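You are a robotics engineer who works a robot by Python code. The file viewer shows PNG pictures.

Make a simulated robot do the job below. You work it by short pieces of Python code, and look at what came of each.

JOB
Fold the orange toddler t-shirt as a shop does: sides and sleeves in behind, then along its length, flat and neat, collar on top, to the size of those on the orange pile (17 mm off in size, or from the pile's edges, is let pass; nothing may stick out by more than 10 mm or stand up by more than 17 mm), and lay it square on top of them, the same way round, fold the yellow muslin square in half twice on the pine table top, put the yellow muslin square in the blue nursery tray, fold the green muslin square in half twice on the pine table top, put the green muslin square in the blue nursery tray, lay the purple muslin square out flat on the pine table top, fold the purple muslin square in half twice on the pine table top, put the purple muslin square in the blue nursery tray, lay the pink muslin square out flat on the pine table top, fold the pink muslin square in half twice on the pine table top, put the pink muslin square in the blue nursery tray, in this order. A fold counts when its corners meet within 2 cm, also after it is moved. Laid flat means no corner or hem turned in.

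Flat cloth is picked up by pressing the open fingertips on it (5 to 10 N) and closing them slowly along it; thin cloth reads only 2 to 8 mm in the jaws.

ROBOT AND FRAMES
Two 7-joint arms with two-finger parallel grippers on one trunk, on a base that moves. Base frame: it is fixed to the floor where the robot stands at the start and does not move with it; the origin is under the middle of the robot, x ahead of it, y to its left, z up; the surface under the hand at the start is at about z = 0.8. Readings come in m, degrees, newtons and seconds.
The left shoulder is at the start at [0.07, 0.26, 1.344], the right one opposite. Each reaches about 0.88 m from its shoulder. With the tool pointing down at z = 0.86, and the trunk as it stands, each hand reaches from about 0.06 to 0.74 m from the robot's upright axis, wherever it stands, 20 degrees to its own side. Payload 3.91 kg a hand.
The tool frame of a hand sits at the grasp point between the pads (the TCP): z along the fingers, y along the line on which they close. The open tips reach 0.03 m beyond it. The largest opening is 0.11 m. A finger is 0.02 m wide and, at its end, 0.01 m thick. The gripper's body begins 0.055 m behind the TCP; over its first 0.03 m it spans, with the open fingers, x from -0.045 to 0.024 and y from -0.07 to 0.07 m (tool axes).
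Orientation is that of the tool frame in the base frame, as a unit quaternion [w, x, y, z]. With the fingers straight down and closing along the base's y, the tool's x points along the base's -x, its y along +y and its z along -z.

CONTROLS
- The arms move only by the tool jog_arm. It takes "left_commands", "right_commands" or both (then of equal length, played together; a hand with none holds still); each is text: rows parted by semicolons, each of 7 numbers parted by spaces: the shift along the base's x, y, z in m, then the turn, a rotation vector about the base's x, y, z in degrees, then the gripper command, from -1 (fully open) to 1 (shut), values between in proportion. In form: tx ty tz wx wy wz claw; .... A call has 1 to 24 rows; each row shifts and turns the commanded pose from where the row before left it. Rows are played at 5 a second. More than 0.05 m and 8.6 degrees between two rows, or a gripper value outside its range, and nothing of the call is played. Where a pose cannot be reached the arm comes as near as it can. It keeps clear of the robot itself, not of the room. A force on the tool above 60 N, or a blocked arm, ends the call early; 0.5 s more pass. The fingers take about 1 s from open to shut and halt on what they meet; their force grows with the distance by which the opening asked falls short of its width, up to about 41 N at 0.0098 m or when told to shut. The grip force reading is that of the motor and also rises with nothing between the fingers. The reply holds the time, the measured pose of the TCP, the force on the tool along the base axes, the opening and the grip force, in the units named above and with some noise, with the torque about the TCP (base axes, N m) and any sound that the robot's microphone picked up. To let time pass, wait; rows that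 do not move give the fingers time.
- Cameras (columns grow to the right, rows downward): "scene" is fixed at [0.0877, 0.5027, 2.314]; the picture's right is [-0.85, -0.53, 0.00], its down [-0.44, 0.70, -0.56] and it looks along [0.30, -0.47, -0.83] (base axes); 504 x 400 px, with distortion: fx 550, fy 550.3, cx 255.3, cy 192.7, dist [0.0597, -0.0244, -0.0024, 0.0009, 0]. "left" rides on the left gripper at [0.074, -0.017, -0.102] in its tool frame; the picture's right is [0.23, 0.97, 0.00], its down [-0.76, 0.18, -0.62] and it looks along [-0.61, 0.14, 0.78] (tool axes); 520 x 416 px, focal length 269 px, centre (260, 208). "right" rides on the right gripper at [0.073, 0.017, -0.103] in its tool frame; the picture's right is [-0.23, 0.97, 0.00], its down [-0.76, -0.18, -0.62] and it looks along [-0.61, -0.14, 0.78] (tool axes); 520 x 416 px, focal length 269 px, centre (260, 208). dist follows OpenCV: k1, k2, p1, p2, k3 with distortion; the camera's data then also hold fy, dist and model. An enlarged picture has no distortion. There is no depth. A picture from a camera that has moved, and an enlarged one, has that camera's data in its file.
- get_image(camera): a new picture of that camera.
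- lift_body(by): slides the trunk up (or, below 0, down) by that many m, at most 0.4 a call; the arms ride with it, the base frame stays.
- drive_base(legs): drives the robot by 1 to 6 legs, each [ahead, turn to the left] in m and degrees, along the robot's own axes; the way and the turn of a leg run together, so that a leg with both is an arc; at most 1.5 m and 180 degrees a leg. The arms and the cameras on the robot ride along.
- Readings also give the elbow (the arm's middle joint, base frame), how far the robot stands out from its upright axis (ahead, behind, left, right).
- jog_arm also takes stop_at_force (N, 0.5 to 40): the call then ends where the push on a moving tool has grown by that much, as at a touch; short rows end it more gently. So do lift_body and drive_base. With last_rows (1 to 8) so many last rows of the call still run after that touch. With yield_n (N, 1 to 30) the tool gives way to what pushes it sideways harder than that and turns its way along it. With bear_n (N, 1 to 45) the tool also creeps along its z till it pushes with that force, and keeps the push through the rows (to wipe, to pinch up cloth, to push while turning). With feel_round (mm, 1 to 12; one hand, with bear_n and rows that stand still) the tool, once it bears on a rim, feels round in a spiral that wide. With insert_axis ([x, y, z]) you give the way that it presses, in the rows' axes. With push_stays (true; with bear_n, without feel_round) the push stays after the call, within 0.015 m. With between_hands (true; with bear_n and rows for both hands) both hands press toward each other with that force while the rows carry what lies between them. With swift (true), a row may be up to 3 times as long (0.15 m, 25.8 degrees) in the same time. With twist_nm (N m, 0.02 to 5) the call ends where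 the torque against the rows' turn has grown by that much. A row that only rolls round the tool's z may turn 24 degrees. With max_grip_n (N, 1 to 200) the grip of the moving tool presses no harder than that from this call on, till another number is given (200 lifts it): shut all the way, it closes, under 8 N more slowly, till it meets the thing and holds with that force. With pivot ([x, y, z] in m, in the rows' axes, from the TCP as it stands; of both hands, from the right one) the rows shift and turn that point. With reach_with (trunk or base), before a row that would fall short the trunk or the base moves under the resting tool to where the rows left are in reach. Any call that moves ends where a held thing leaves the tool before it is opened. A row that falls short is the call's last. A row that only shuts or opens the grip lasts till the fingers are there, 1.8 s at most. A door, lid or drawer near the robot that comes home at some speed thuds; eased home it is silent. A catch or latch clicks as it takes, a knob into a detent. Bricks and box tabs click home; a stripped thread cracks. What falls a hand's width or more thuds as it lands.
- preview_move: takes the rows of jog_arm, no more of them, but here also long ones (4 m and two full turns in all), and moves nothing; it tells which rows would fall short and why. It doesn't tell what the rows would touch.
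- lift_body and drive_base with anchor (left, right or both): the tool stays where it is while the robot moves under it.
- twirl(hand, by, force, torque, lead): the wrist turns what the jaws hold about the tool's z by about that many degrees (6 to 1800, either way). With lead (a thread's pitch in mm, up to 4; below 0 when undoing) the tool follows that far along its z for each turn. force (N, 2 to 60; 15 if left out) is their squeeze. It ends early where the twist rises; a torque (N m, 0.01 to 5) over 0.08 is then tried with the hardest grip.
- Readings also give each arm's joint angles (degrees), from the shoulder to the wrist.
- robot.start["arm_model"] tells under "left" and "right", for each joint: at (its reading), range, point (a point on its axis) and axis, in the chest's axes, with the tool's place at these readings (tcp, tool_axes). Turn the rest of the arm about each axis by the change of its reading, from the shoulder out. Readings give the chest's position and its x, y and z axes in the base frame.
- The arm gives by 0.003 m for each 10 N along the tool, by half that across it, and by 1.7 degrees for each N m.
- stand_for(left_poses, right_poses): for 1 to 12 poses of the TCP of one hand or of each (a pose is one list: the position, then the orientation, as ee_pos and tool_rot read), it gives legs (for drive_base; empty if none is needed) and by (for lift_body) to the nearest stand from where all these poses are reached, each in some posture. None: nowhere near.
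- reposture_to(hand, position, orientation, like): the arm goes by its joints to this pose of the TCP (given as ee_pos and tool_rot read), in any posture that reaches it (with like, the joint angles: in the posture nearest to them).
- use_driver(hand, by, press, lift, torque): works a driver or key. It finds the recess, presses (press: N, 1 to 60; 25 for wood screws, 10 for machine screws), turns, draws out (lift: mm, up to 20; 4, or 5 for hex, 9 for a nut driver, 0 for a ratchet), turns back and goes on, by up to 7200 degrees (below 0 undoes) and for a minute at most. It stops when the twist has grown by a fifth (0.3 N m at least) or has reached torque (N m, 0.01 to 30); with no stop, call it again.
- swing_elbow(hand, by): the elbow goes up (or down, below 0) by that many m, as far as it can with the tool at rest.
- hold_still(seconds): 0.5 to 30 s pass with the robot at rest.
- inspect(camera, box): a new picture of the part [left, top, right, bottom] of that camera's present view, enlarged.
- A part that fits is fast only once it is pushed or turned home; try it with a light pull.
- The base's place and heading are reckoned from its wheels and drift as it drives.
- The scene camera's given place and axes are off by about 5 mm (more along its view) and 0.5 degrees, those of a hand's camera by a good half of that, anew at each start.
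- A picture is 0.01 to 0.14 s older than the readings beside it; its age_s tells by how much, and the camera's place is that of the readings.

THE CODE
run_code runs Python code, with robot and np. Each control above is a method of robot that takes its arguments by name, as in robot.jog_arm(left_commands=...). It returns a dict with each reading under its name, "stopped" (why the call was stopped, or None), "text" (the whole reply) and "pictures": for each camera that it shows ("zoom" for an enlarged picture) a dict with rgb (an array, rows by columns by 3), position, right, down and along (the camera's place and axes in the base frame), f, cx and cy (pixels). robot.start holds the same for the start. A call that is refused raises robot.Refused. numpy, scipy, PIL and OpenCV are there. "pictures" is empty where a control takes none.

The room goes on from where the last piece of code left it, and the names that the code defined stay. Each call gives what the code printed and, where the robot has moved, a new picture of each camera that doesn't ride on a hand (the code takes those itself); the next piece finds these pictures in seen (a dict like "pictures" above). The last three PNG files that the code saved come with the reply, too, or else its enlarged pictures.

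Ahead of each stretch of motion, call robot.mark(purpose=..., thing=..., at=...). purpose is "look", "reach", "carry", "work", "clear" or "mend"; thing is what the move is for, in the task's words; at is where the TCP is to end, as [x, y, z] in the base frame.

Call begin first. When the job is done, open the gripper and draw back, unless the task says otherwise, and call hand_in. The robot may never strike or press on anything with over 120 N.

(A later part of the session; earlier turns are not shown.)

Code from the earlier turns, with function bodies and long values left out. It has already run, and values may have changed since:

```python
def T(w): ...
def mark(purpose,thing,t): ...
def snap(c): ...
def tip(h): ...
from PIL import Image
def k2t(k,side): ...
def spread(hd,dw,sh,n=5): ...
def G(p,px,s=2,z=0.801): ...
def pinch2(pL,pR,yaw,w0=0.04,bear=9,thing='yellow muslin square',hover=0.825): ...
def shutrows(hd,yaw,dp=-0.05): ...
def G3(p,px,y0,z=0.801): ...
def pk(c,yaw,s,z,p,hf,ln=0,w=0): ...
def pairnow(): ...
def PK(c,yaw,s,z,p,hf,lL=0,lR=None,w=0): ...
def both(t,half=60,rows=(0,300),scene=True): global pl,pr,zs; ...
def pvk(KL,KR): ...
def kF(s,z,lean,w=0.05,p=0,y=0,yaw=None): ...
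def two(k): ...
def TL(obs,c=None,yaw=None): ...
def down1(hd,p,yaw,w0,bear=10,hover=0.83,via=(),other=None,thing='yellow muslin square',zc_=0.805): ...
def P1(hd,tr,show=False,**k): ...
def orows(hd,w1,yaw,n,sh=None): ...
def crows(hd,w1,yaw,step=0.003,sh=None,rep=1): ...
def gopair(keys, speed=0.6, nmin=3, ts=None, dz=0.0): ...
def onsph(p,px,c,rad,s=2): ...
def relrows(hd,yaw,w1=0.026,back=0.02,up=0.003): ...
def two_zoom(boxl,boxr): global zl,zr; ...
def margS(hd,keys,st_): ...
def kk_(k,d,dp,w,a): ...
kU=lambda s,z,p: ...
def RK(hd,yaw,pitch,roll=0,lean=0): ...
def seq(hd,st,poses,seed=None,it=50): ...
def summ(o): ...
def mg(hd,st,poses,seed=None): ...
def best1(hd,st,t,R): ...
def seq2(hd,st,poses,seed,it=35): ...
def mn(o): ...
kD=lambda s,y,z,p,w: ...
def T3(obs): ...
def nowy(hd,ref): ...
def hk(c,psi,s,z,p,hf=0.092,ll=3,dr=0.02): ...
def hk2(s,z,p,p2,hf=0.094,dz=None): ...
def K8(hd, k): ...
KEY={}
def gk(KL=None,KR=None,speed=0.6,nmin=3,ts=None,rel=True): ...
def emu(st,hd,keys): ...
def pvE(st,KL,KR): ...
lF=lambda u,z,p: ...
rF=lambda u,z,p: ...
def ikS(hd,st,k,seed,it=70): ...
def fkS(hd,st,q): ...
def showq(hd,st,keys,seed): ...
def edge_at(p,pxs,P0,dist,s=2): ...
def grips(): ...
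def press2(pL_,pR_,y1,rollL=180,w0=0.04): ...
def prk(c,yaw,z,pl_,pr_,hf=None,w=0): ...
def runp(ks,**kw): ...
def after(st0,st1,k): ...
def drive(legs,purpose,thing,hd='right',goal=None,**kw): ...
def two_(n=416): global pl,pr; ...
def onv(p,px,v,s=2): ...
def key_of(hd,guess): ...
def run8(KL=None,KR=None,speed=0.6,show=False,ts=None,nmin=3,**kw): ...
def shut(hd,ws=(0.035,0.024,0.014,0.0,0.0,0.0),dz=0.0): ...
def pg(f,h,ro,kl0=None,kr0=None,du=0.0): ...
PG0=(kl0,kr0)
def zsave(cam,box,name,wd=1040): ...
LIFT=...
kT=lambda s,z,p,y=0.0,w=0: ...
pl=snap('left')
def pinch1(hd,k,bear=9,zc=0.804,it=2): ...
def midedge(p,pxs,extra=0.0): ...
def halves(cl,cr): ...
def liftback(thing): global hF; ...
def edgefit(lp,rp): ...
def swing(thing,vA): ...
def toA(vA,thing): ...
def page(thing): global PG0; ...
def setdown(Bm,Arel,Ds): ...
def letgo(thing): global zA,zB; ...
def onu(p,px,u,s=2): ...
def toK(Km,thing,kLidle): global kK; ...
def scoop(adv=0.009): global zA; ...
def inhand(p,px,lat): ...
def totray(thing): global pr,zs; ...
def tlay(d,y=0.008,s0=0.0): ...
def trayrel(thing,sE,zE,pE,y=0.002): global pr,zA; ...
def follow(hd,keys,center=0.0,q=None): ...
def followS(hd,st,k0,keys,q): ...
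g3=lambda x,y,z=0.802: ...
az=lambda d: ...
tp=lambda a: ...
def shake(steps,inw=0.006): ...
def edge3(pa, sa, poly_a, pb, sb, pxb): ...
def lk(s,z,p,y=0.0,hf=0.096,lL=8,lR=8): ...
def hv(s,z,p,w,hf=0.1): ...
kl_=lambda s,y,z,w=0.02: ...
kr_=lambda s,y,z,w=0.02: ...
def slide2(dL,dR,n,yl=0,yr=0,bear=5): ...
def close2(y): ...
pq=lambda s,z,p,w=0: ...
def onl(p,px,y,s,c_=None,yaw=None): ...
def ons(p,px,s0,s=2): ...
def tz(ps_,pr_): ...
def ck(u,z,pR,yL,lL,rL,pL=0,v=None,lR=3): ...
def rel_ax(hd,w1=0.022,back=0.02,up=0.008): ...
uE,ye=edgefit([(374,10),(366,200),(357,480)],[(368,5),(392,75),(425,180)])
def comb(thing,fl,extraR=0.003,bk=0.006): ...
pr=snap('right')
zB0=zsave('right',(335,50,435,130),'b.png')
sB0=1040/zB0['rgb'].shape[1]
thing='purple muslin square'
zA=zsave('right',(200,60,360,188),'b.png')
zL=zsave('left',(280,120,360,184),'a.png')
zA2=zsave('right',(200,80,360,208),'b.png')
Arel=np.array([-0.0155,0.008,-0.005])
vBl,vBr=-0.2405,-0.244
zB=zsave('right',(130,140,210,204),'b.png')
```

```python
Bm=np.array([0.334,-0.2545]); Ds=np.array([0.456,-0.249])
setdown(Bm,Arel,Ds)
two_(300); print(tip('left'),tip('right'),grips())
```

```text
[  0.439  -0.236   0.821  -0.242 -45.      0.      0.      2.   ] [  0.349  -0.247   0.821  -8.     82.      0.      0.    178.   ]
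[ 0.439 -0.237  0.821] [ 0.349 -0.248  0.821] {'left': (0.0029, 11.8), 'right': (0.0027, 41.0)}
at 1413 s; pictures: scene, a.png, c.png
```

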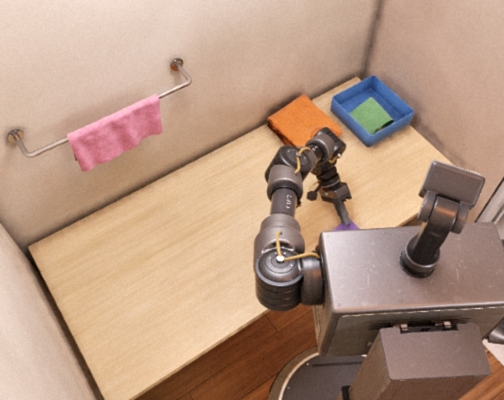

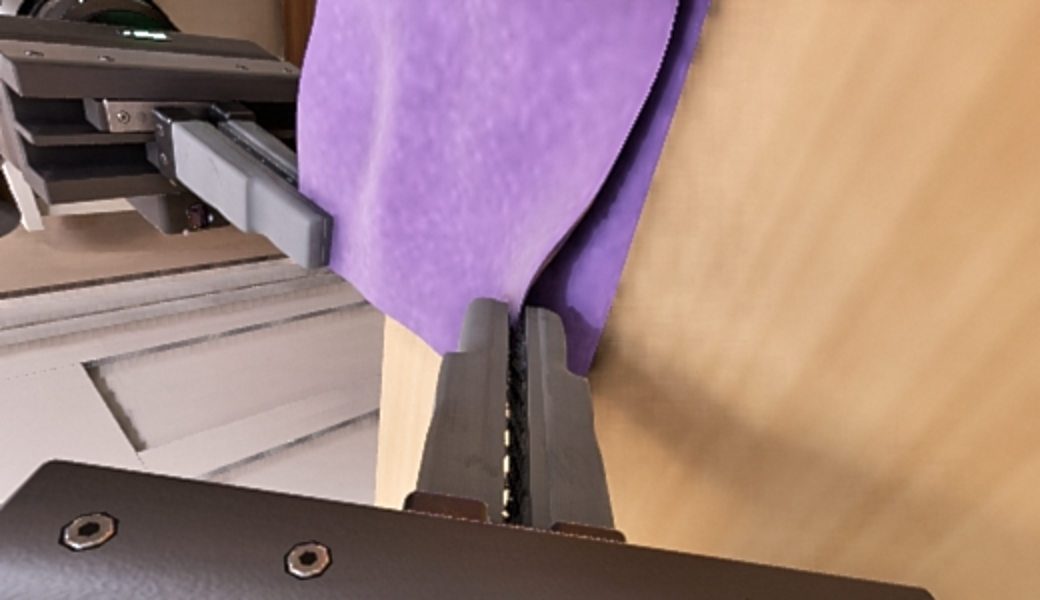

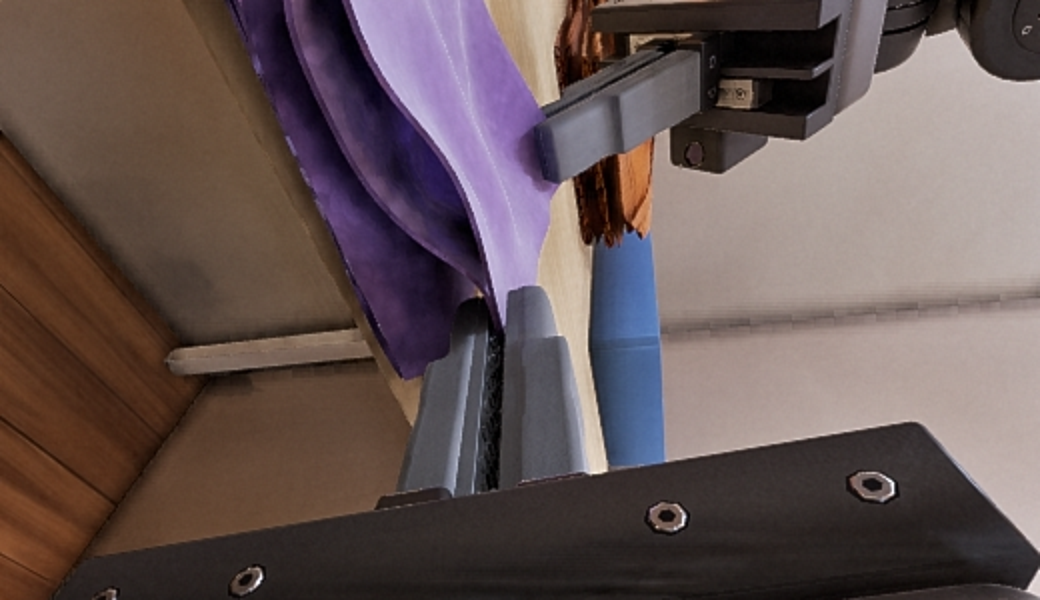

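```python
print(onv(pr,(404,379),-0.255).round(4), T3([(zB,(378,661),2),(pr,(404,379),2)]))
prS=pr
letgo(thing)
```

```text
[ 0.34  -0.255  0.79 ] (array([ 0.336, -0.251,  0.793]), array([0., 0.]))
at 1420 s; pictures: scene, a.png, c.png, b.png
```

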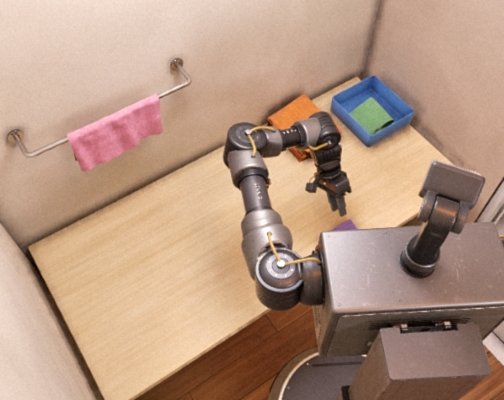

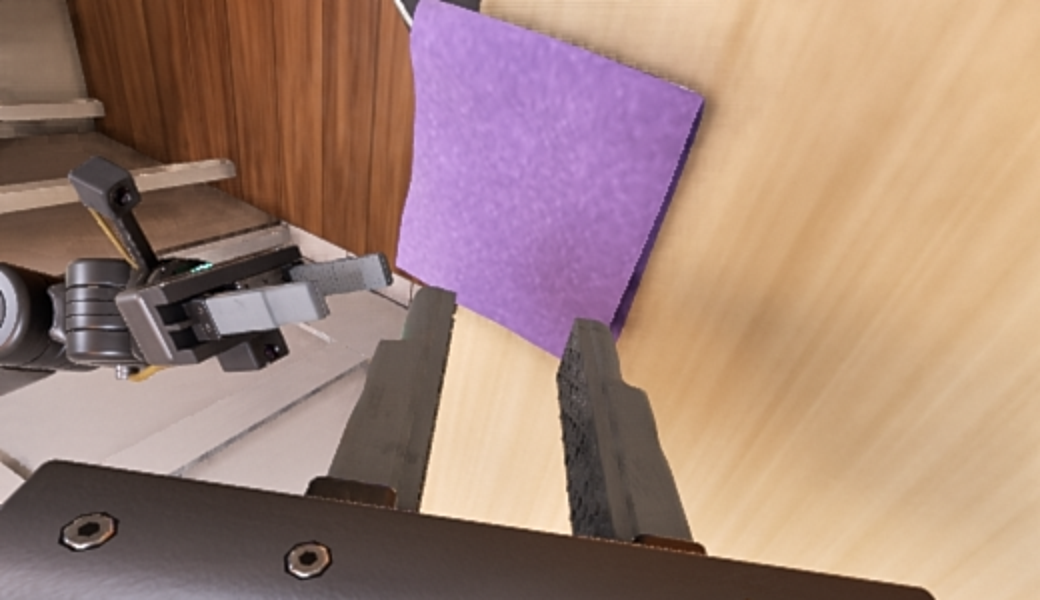

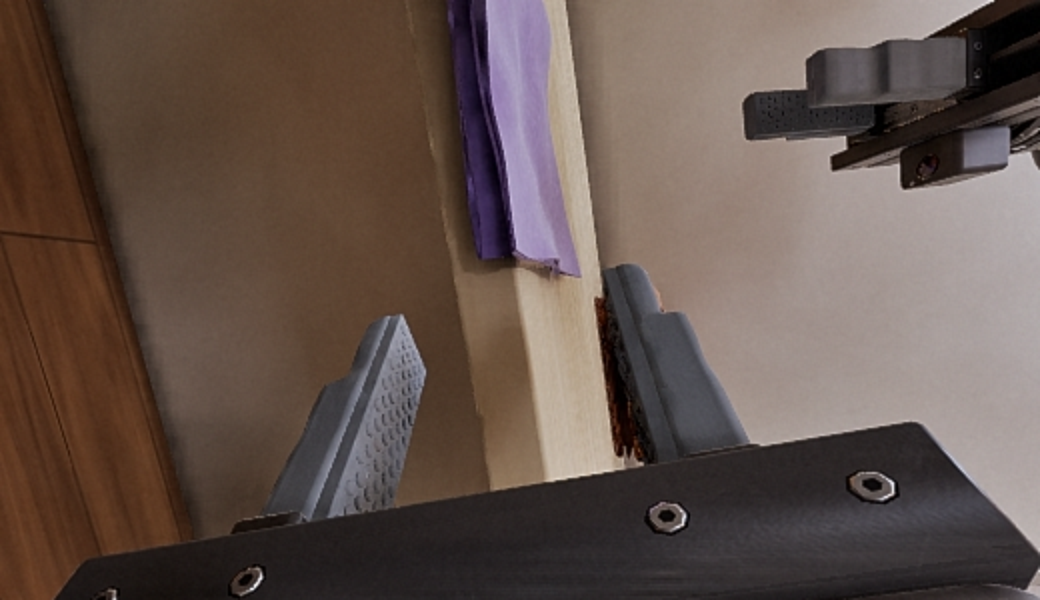

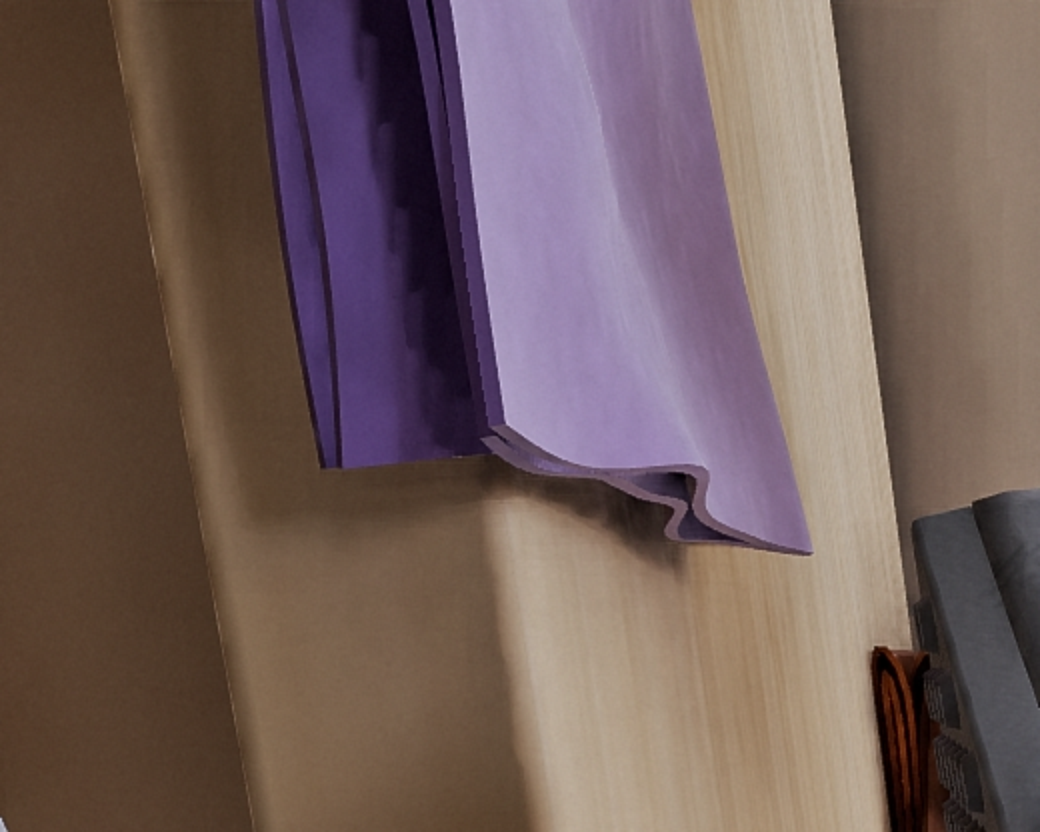

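```python
zK=zA
print('top',T3([(zK,(497,427),2),(pl,(396,264),2)]))
print('low',T3([(zK,(340,468),2),(zB,(378,661),2),(prS,(404,379),2)]),T3([(zK,(322,468),2),(zB,(353,636),2)]))
for v_ in (-0.252,-0.255,-0.258): print([onv(zK,x,v_).round(4) for x in ((322,468),(340,468),(485,438),(497,427))])
print('spine',onu(zK,(812,553),0.456).round(4))
print([G(pl,x,2,z).round(4) for x,z in (((396,264),0.804),((416,0),0.808),((703,98),0.806),((560,358),0.812),((616,343),0.802))])
zL=zsave('left',(170,0,390,190),'a.png')
```

```text
top (array([ 0.325, -0.253,  0.804]), array([0.002, 0.002]))
low (array([ 0.339, -0.255,  0.791]), array([0., 0., 0.])) (array([ 0.34 , -0.254,  0.789]), array([0., 0.]))
[array([ 0.361, -0.252,  0.784]), array([ 0.363, -0.252,  0.785]), array([ 0.36 , -0.252,  0.797]), array([ 0.354, -0.252,  0.8  ])]
[array([ 0.333, -0.255,  0.791]), array([ 0.335, -0.255,  0.792]), array([ 0.333, -0.255,  0.803]), array([ 0.328, -0.255,  0.805])]
[array([ 0.306, -0.258,  0.798]), array([ 0.308, -0.258,  0.799]), array([ 0.306, -0.258,  0.808]), array([ 0.302, -0.258,  0.81 ])]
spine [ 0.456 -0.261  0.814]
[array([ 0.325, -0.251,  0.804]), array([ 0.327, -0.135,  0.808]), array([ 0.451, -0.137,  0.806]), array([ 0.432, -0.256,  0.812]), array([ 0.453, -0.241,  0.802])]
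at 1420 s; pictures: a.png
```

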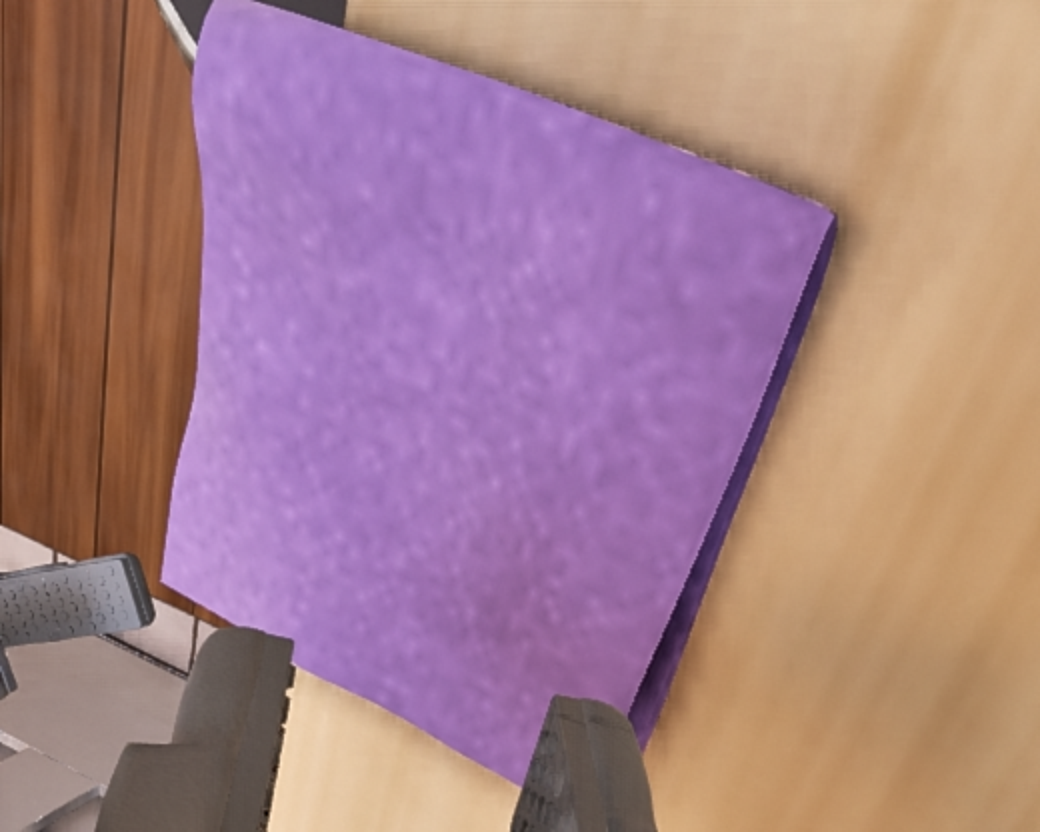

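```python
Km=np.array([0.333,-0.255])
toK(Km,thing,(0.55,-0.02,0.95,-30,0,0.035,5,0))
two_(300); zK2=zsave('right',(205,110,315,198),'b.png')
```

```text
t=1422.6 stance [  0.051  -0.005 -30.717   1.271]
  l p [ 0.551 -0.018  0.98 ] z [-0.05 -0.08 -1.  ] x [ 0.5   0.86 -0.09] w 0.0342 g 0.0 F [ 1.3 -0.4 -0.2] q [ 100   41 -110  123  -69   -1   81] elb [0.62 0.22 1.31]
  r p [ 0.323 -0.264  0.806] z [ 0.74  0.67 -0.08] x [-0.67  0.74  0.  ] w 0.0505 g 0.0 F [-0.2  0.6 -0.3] q [ 22  42 -83  96   8  24 121] elb [-0.04 -0.52  0.99]
at 1423 s; pictures: scene, a.png, c.png, b.png
```

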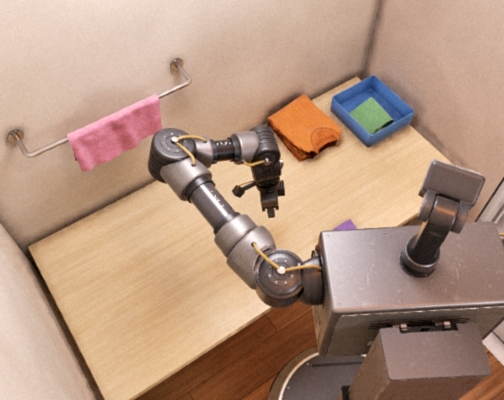

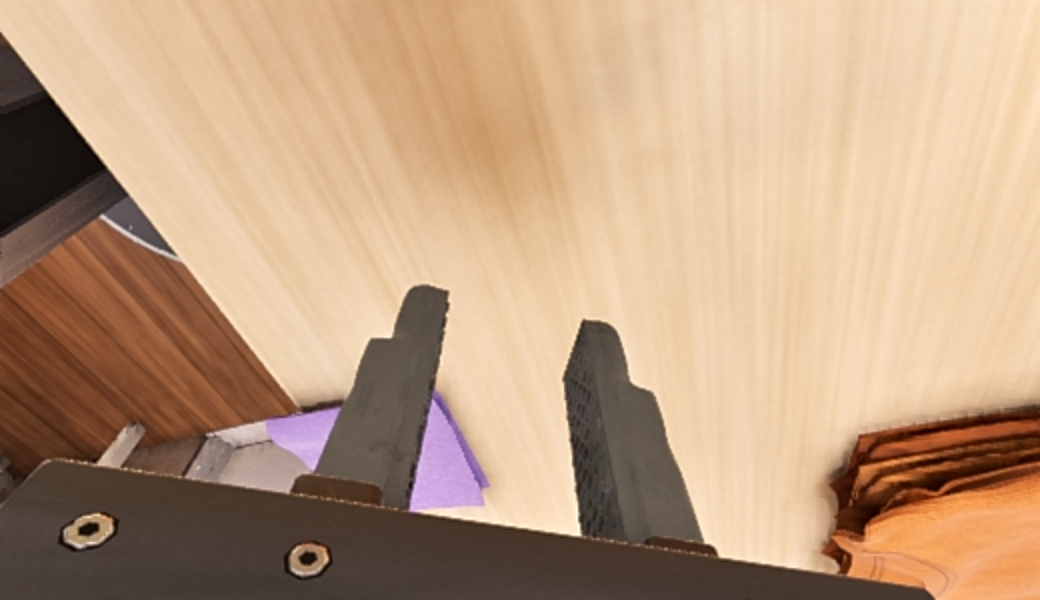

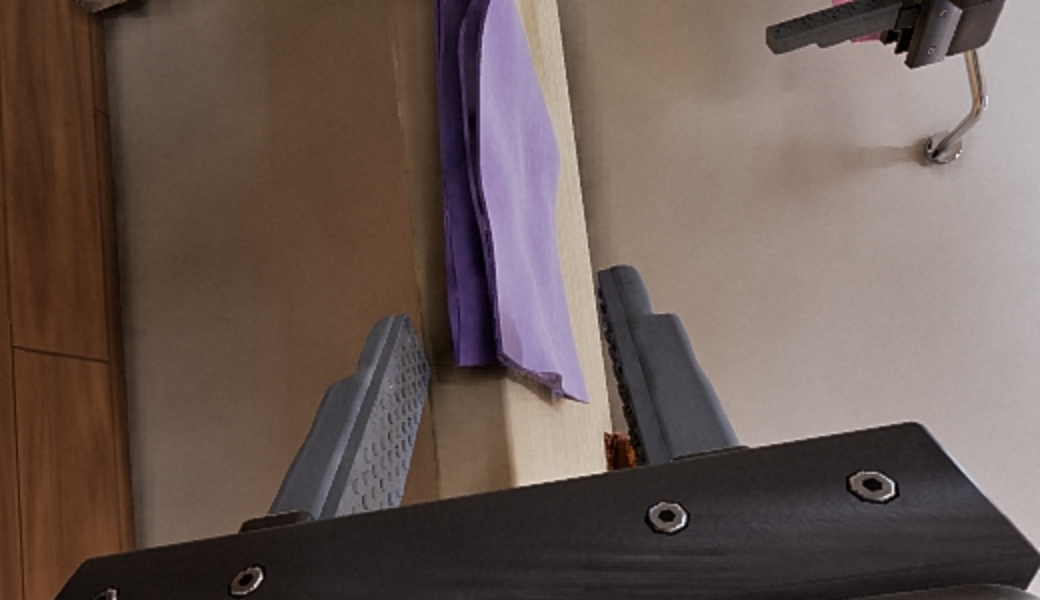

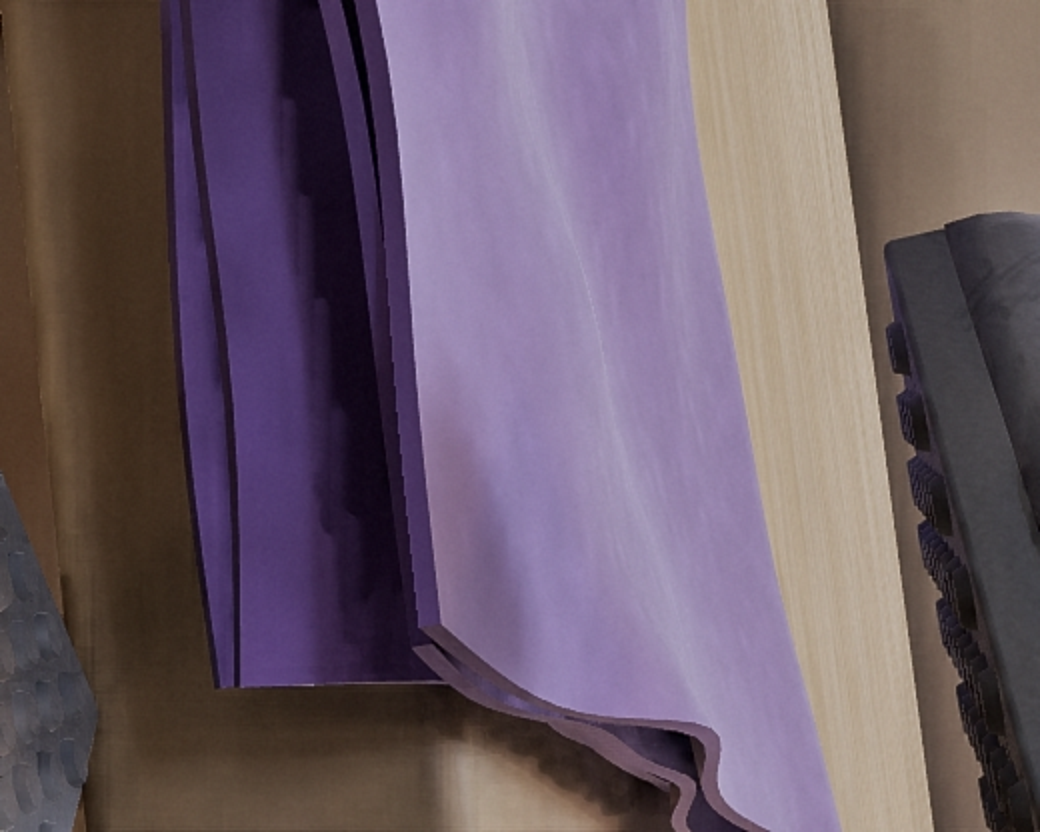

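```python
P=[T3([(zK,a,2),(zK2,b,2)]) for a,b in (((322,468),(217,687)),((338,468),(237,687)),((485,438),(418,648)),((497,427),(430,627)))]
for p in P: print(p[0].tolist(),p[1])
Q=np.array([p[0] for p in P]); print(np.linalg.norm(Q[:,None]-Q[None],axis=2).round(4))
print(T3([(zK,(812,553),2),(pr,(588,403),2)]), G(pl,(484,505),2,0.814),G(pl,(490,487),2,0.802))
```

```text
[0.3395, -0.2543, 0.7894] [0. 0.]
[0.3392, -0.2545, 0.7907] [0. 0.]
[0.3325, -0.255, 0.8031] [0. 0.]
[0.3273, -0.2551, 0.805] [0. 0.]
[[0.    0.001 0.015 0.02 ]
 [0.001 0.    0.014 0.019]
 [0.015 0.014 0.    0.005]
 [0.02  0.019 0.005 0.   ]]
(array([ 0.432, -0.262,  0.816]), array([0., 0.])) [ 0.448 -0.255  0.814] [ 0.454 -0.249  0.802]
at 1423 s; pictures: none, as the robot has not moved
```

```python
mark('work',thing,np.array([0.426,-0.205,0.838]))
run8([(0.46,-0.15,0.90,-10,0,0.025,2,0),(0.422,-0.203,0.845,0,0,0.02,0,0),(0.42,-0.205,0.822,0,0,0.02,0,0)],None,speed=0.7,show=True)
two_(300)
```

```text
t=1425.9 stance [  0.051  -0.005 -30.717   1.267]
  l p [ 0.42  -0.205  0.853] z [-0. -0. -1.] x [-0.  1. -0.] w 0.0201 g 0.1 F [ 1.2 -0.3 -0.3] q [  83    0 -112   98  -69  -10  128] elb [ 0.55 -0.03  1.21]
  r p [ 0.322 -0.265  0.806] z [ 0.74  0.67 -0.08] x [-0.67  0.74  0.  ] w 0.0505 g 0.1 F [ 0.1  0.5 -0.3] q [ 22  43 -83  96   8  24 122] elb [-0.04 -0.53  0.99]
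at 1426 s; pictures: scene, a.png, c.png
```

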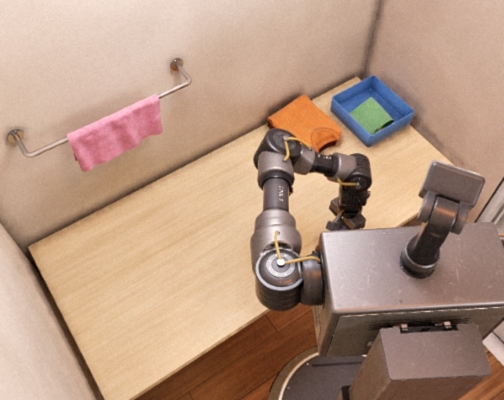

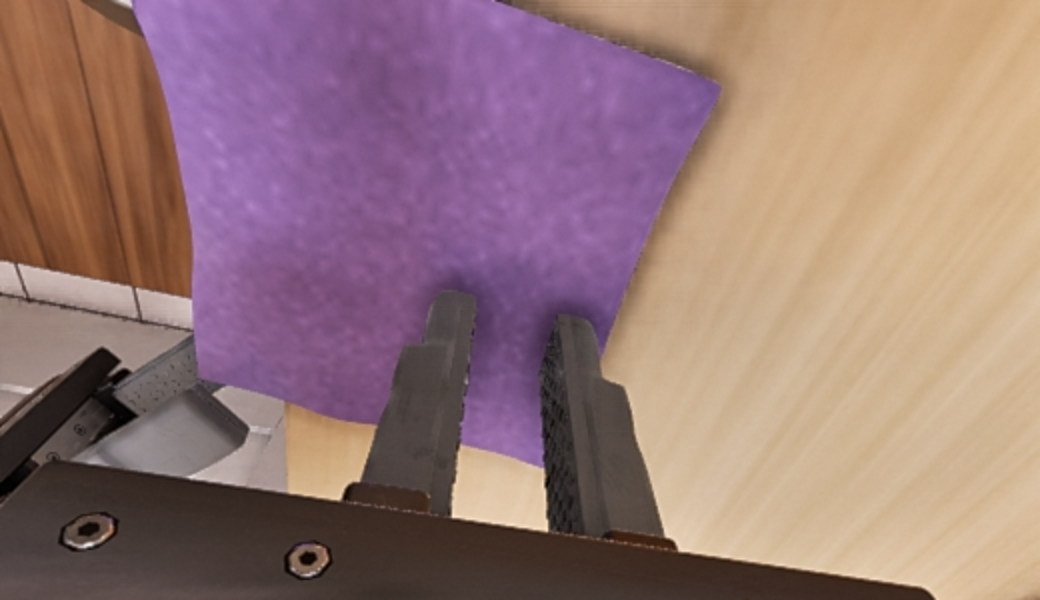

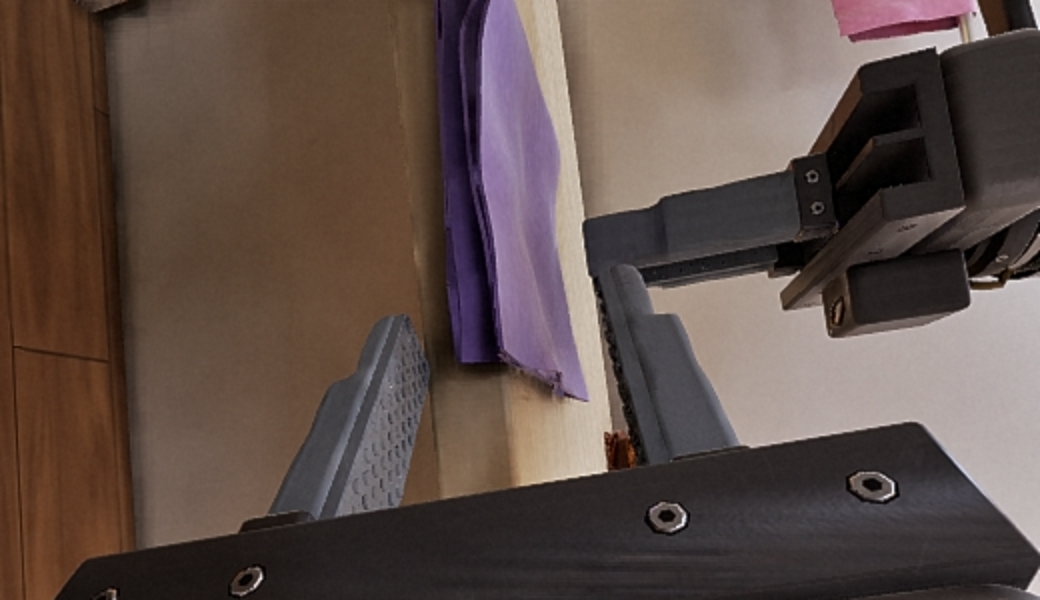

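```python
run8([(0.42,-0.205,0.809,0,0,0.02,0,0)],None,speed=0.4,nmin=2)
r=P1('left',[K8('left',(0.42,-0.205,z,0,0,0.02,0,0)) for z in (0.807,0.805,0.8035,0.802,0.801,0.800)],stop_at_force=2.5)
t=tip('left'); print(t,r.get('stopped'),T(r['left_ft_force']).round(1))
zc=zsave('right',(205,110,315,198),'a.png')
r=P1('left',[K8('left',(0.42+d,-0.205,t[2]-0.0003,0,0,0.02,0,0)) for d in (0.002,0.004,0.0062,0.0062)]); print(tip('left'),T(r['left_ft_force']).round(1))
KEY['left']=(*tip('left'),0,0,0.02,0,0)
zK3=zsave('right',(205,110,315,198),'b.png'); pl=snap('left'); Image.fromarray(pl['rgb'][:300]).resize((1040,600),Image.BICUBIC).save('c.png')
```

```text
STOPPED: stopped in row 5 (left hand): the force on the tool changed by as much as was asked; the commanded pose now lies on the row's line, as far along as the tool got
  * stopped in row 5 (left hand) : the force on the tool changed by as much as was asked; the commanded pose now lies on the row's line, as far along as the tool got
t=1428.1 stance [  0.051  -0.005 -30.717   1.269]
  l p [ 0.42  -0.205  0.834] z [ 0.    0.01 -1.  ] x [-0.    1.    0.01] w 0.0201 g 0.1 F [ 1.5 -0.1  1.3] q [  81   -1 -114   95  -67  -11  126] elb [ 0.55 -0.04  1.2 ]
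  r p [ 0.322 -0.265  0.806] z [ 0.74  0.67 -0.08] x [-0.67  0.74  0.  ] w 0.0505 g 0.0 F [ 0.   0.4 -0.4] q [ 22  42 -83  96   8  24 121] elb [-0.04 -0.52  0.99]
[ 0.42  -0.205  0.804] stopped in row 5 (left hand): the force on the tool changed by as much as was asked; the commanded pose now lies on the row's line, as far along as the tool got [ 1.5 -0.1  1.3]
[ 0.427 -0.205  0.804] [ 0.6 -0.5  0.9]
at 1429 s; pictures: scene, a.png, b.png, c.png
```

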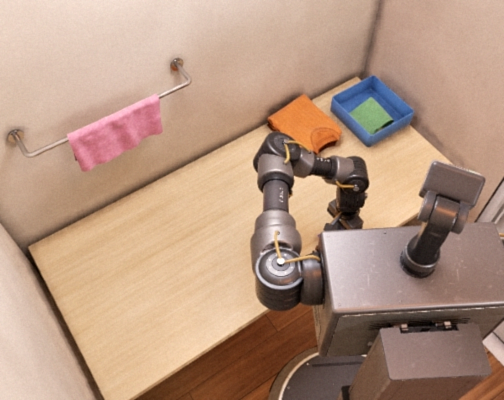

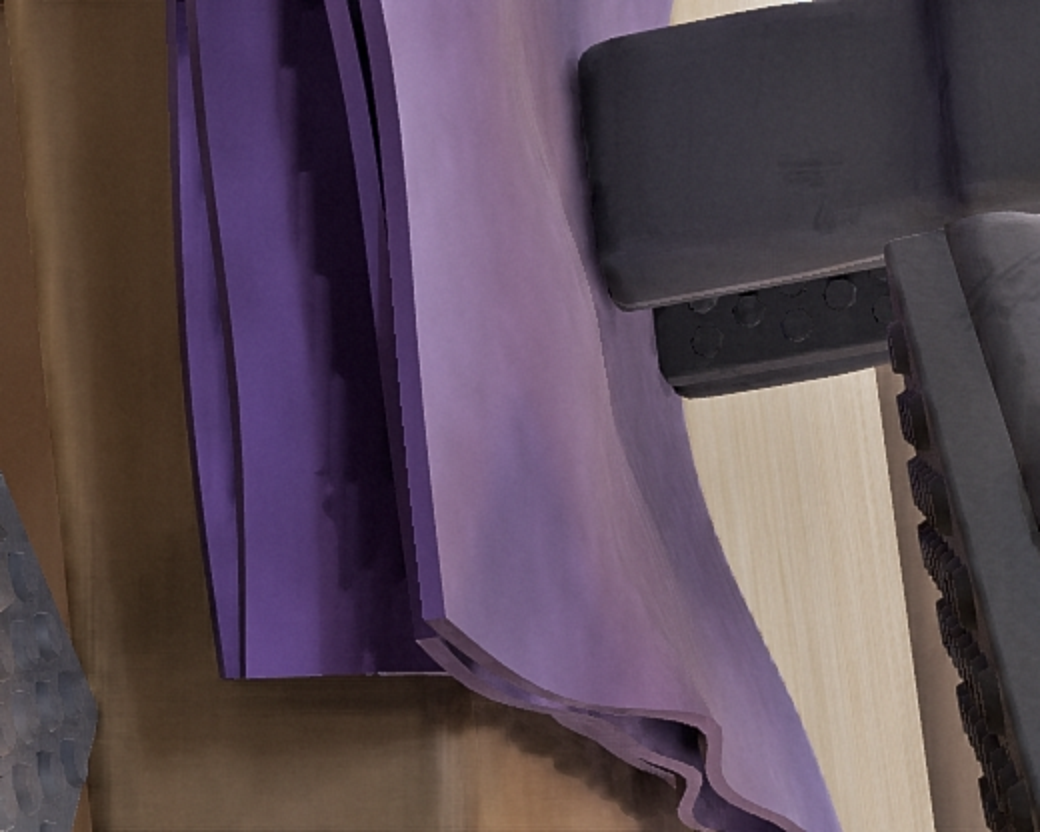

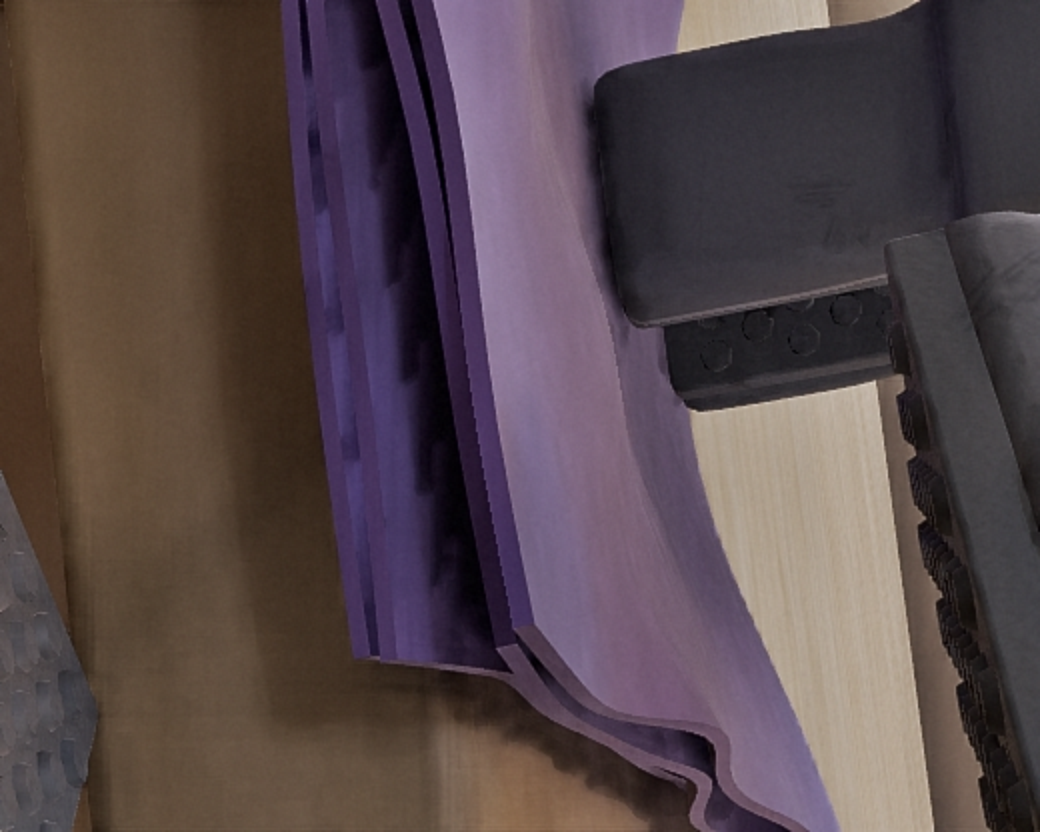

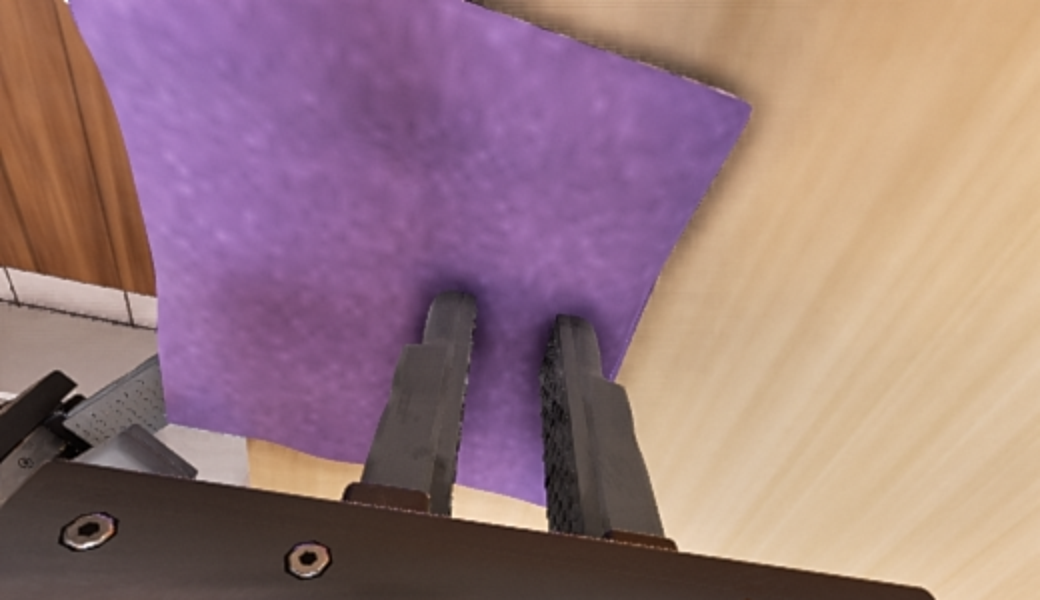

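```python
mark('clear',thing,np.array([0.55,-0.02,0.98]))
k=KEY['left']
run8([(k[0],k[1],0.83,0,0,0.02,0,0),(0.455,-0.16,0.90,-10,0,0.025,2,0),(0.55,-0.02,0.95,-30,0,0.035,5,0)],None,speed=0.7)
two_(300); zK3=zsave('right',(205,110,315,198),'b.png')
```

```text
at 1432 s; pictures: scene, a.png, c.png, b.png
```

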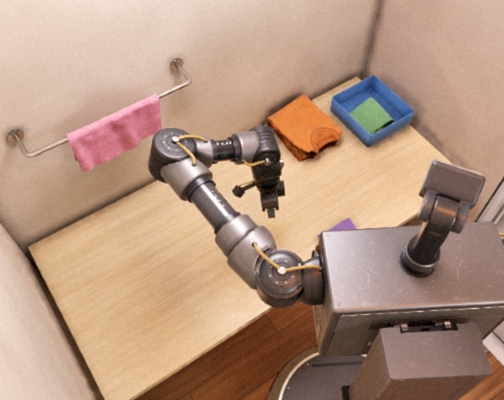

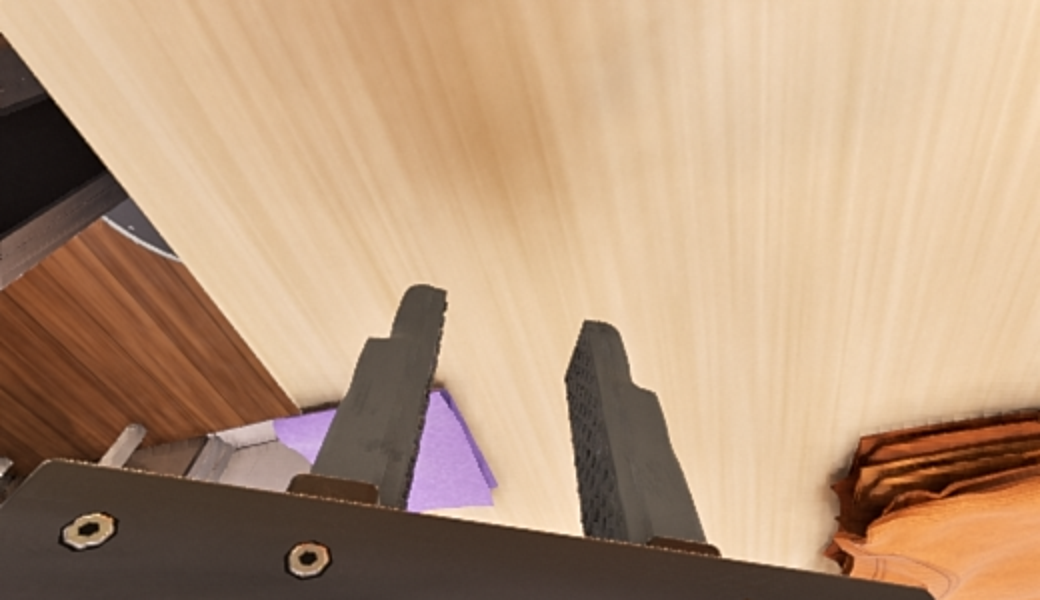

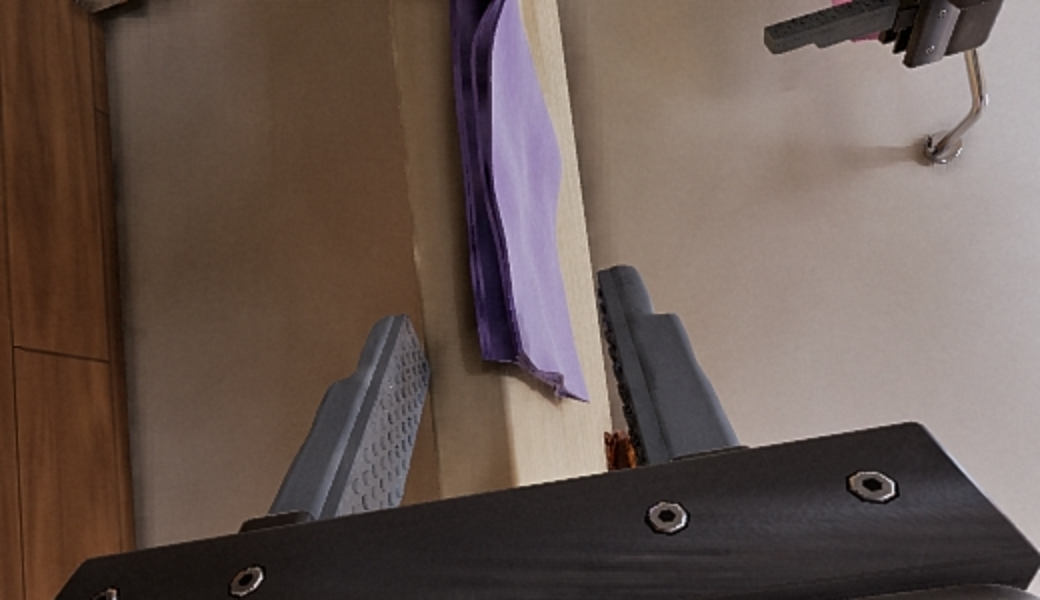

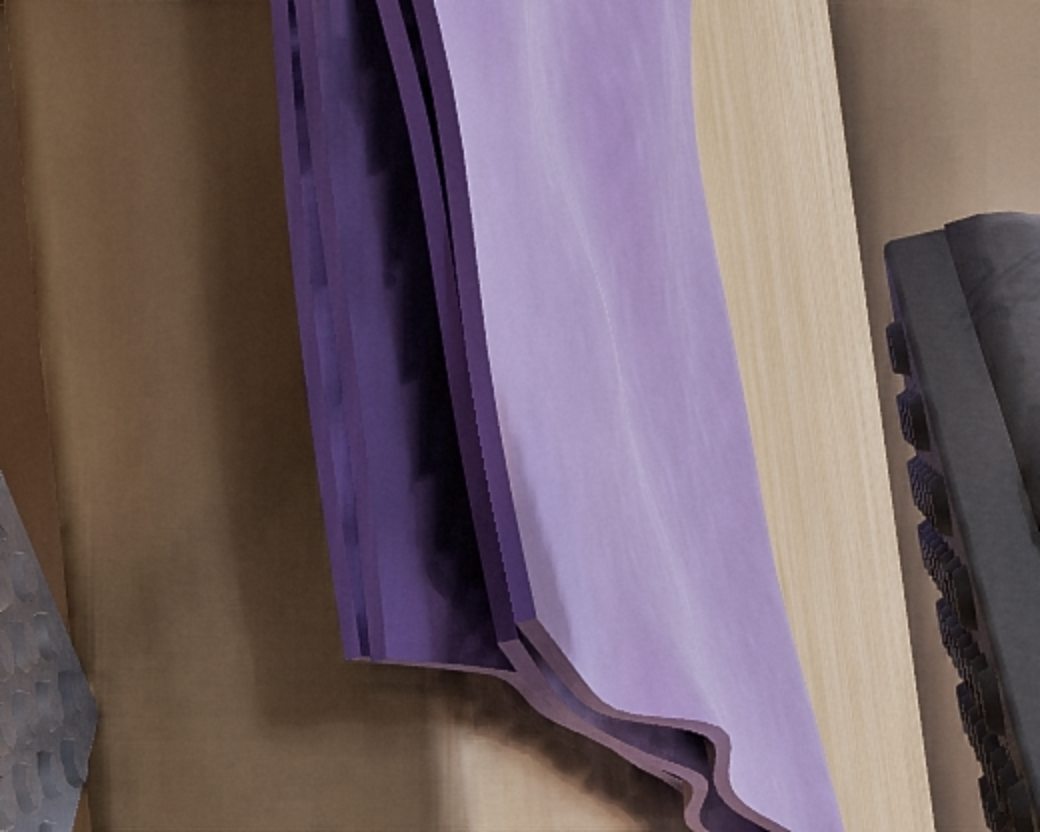

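```python
for v_ in (-0.254,-0.255): 
    Q=np.array([onv(zK3,x,v_) for x in ((351,657),(378,657),(507,641),(526,621))]); print(Q.round(4).tolist(), np.linalg.norm(Q[0]-Q[3]).round(4))
print(tip('right'),KEY['right'],LIFT)
```

```text
[[0.3398, -0.254, 0.7972], [0.3411, -0.254, 0.7985], [0.3422, -0.254, 0.8058], [0.3371, -0.254, 0.808]] 0.0111
[[0.3345, -0.255, 0.7987], [0.3357, -0.255, 0.7999], [0.3367, -0.255, 0.8069], [0.3319, -0.255, 0.809]] 0.0107
[ 0.344 -0.245  0.803] (np.float64(0.34452201237049457), np.float64(-0.2446301888665549), 0.803, 42, 85, 0.05, 0, 180) [(0.347, -0.243, 0.83, 44, 78, 0, 0, 180), (0.355, -0.236, 0.88, 52, 62, 0, 0, 180), (0.37, -0.228, 0.94, 62, 42, 0, 0, 175), (0.385, -0.24, 1.0, 68, 22, 0, 0, 160), (0.39, -0.29, 1.045, 70, 5, 0, 0, 135)]
at 1432 s; pictures: none, as the robot has not moved
```

```python
mark('reach',thing,K8('right',(0.345,-0.2388,0.806,48,85,0.0,0,180))[0])
run8(None,[(0.3448,-0.2388,0.803,48,85,0.042,0,180)],speed=0.4)
shut('right',ws=(0.03,0.02,0.012,0,0,0),dz=0.001)
two_(300); zK4=zsave('right',(205,110,315,198),'b.png')
```

```text
{'left': (0.0352, 0.1), 'right': (0.004, 41.0)} [-3.6  0.  -0.4]
at 1435 s; pictures: scene, a.png, c.png, b.png
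```

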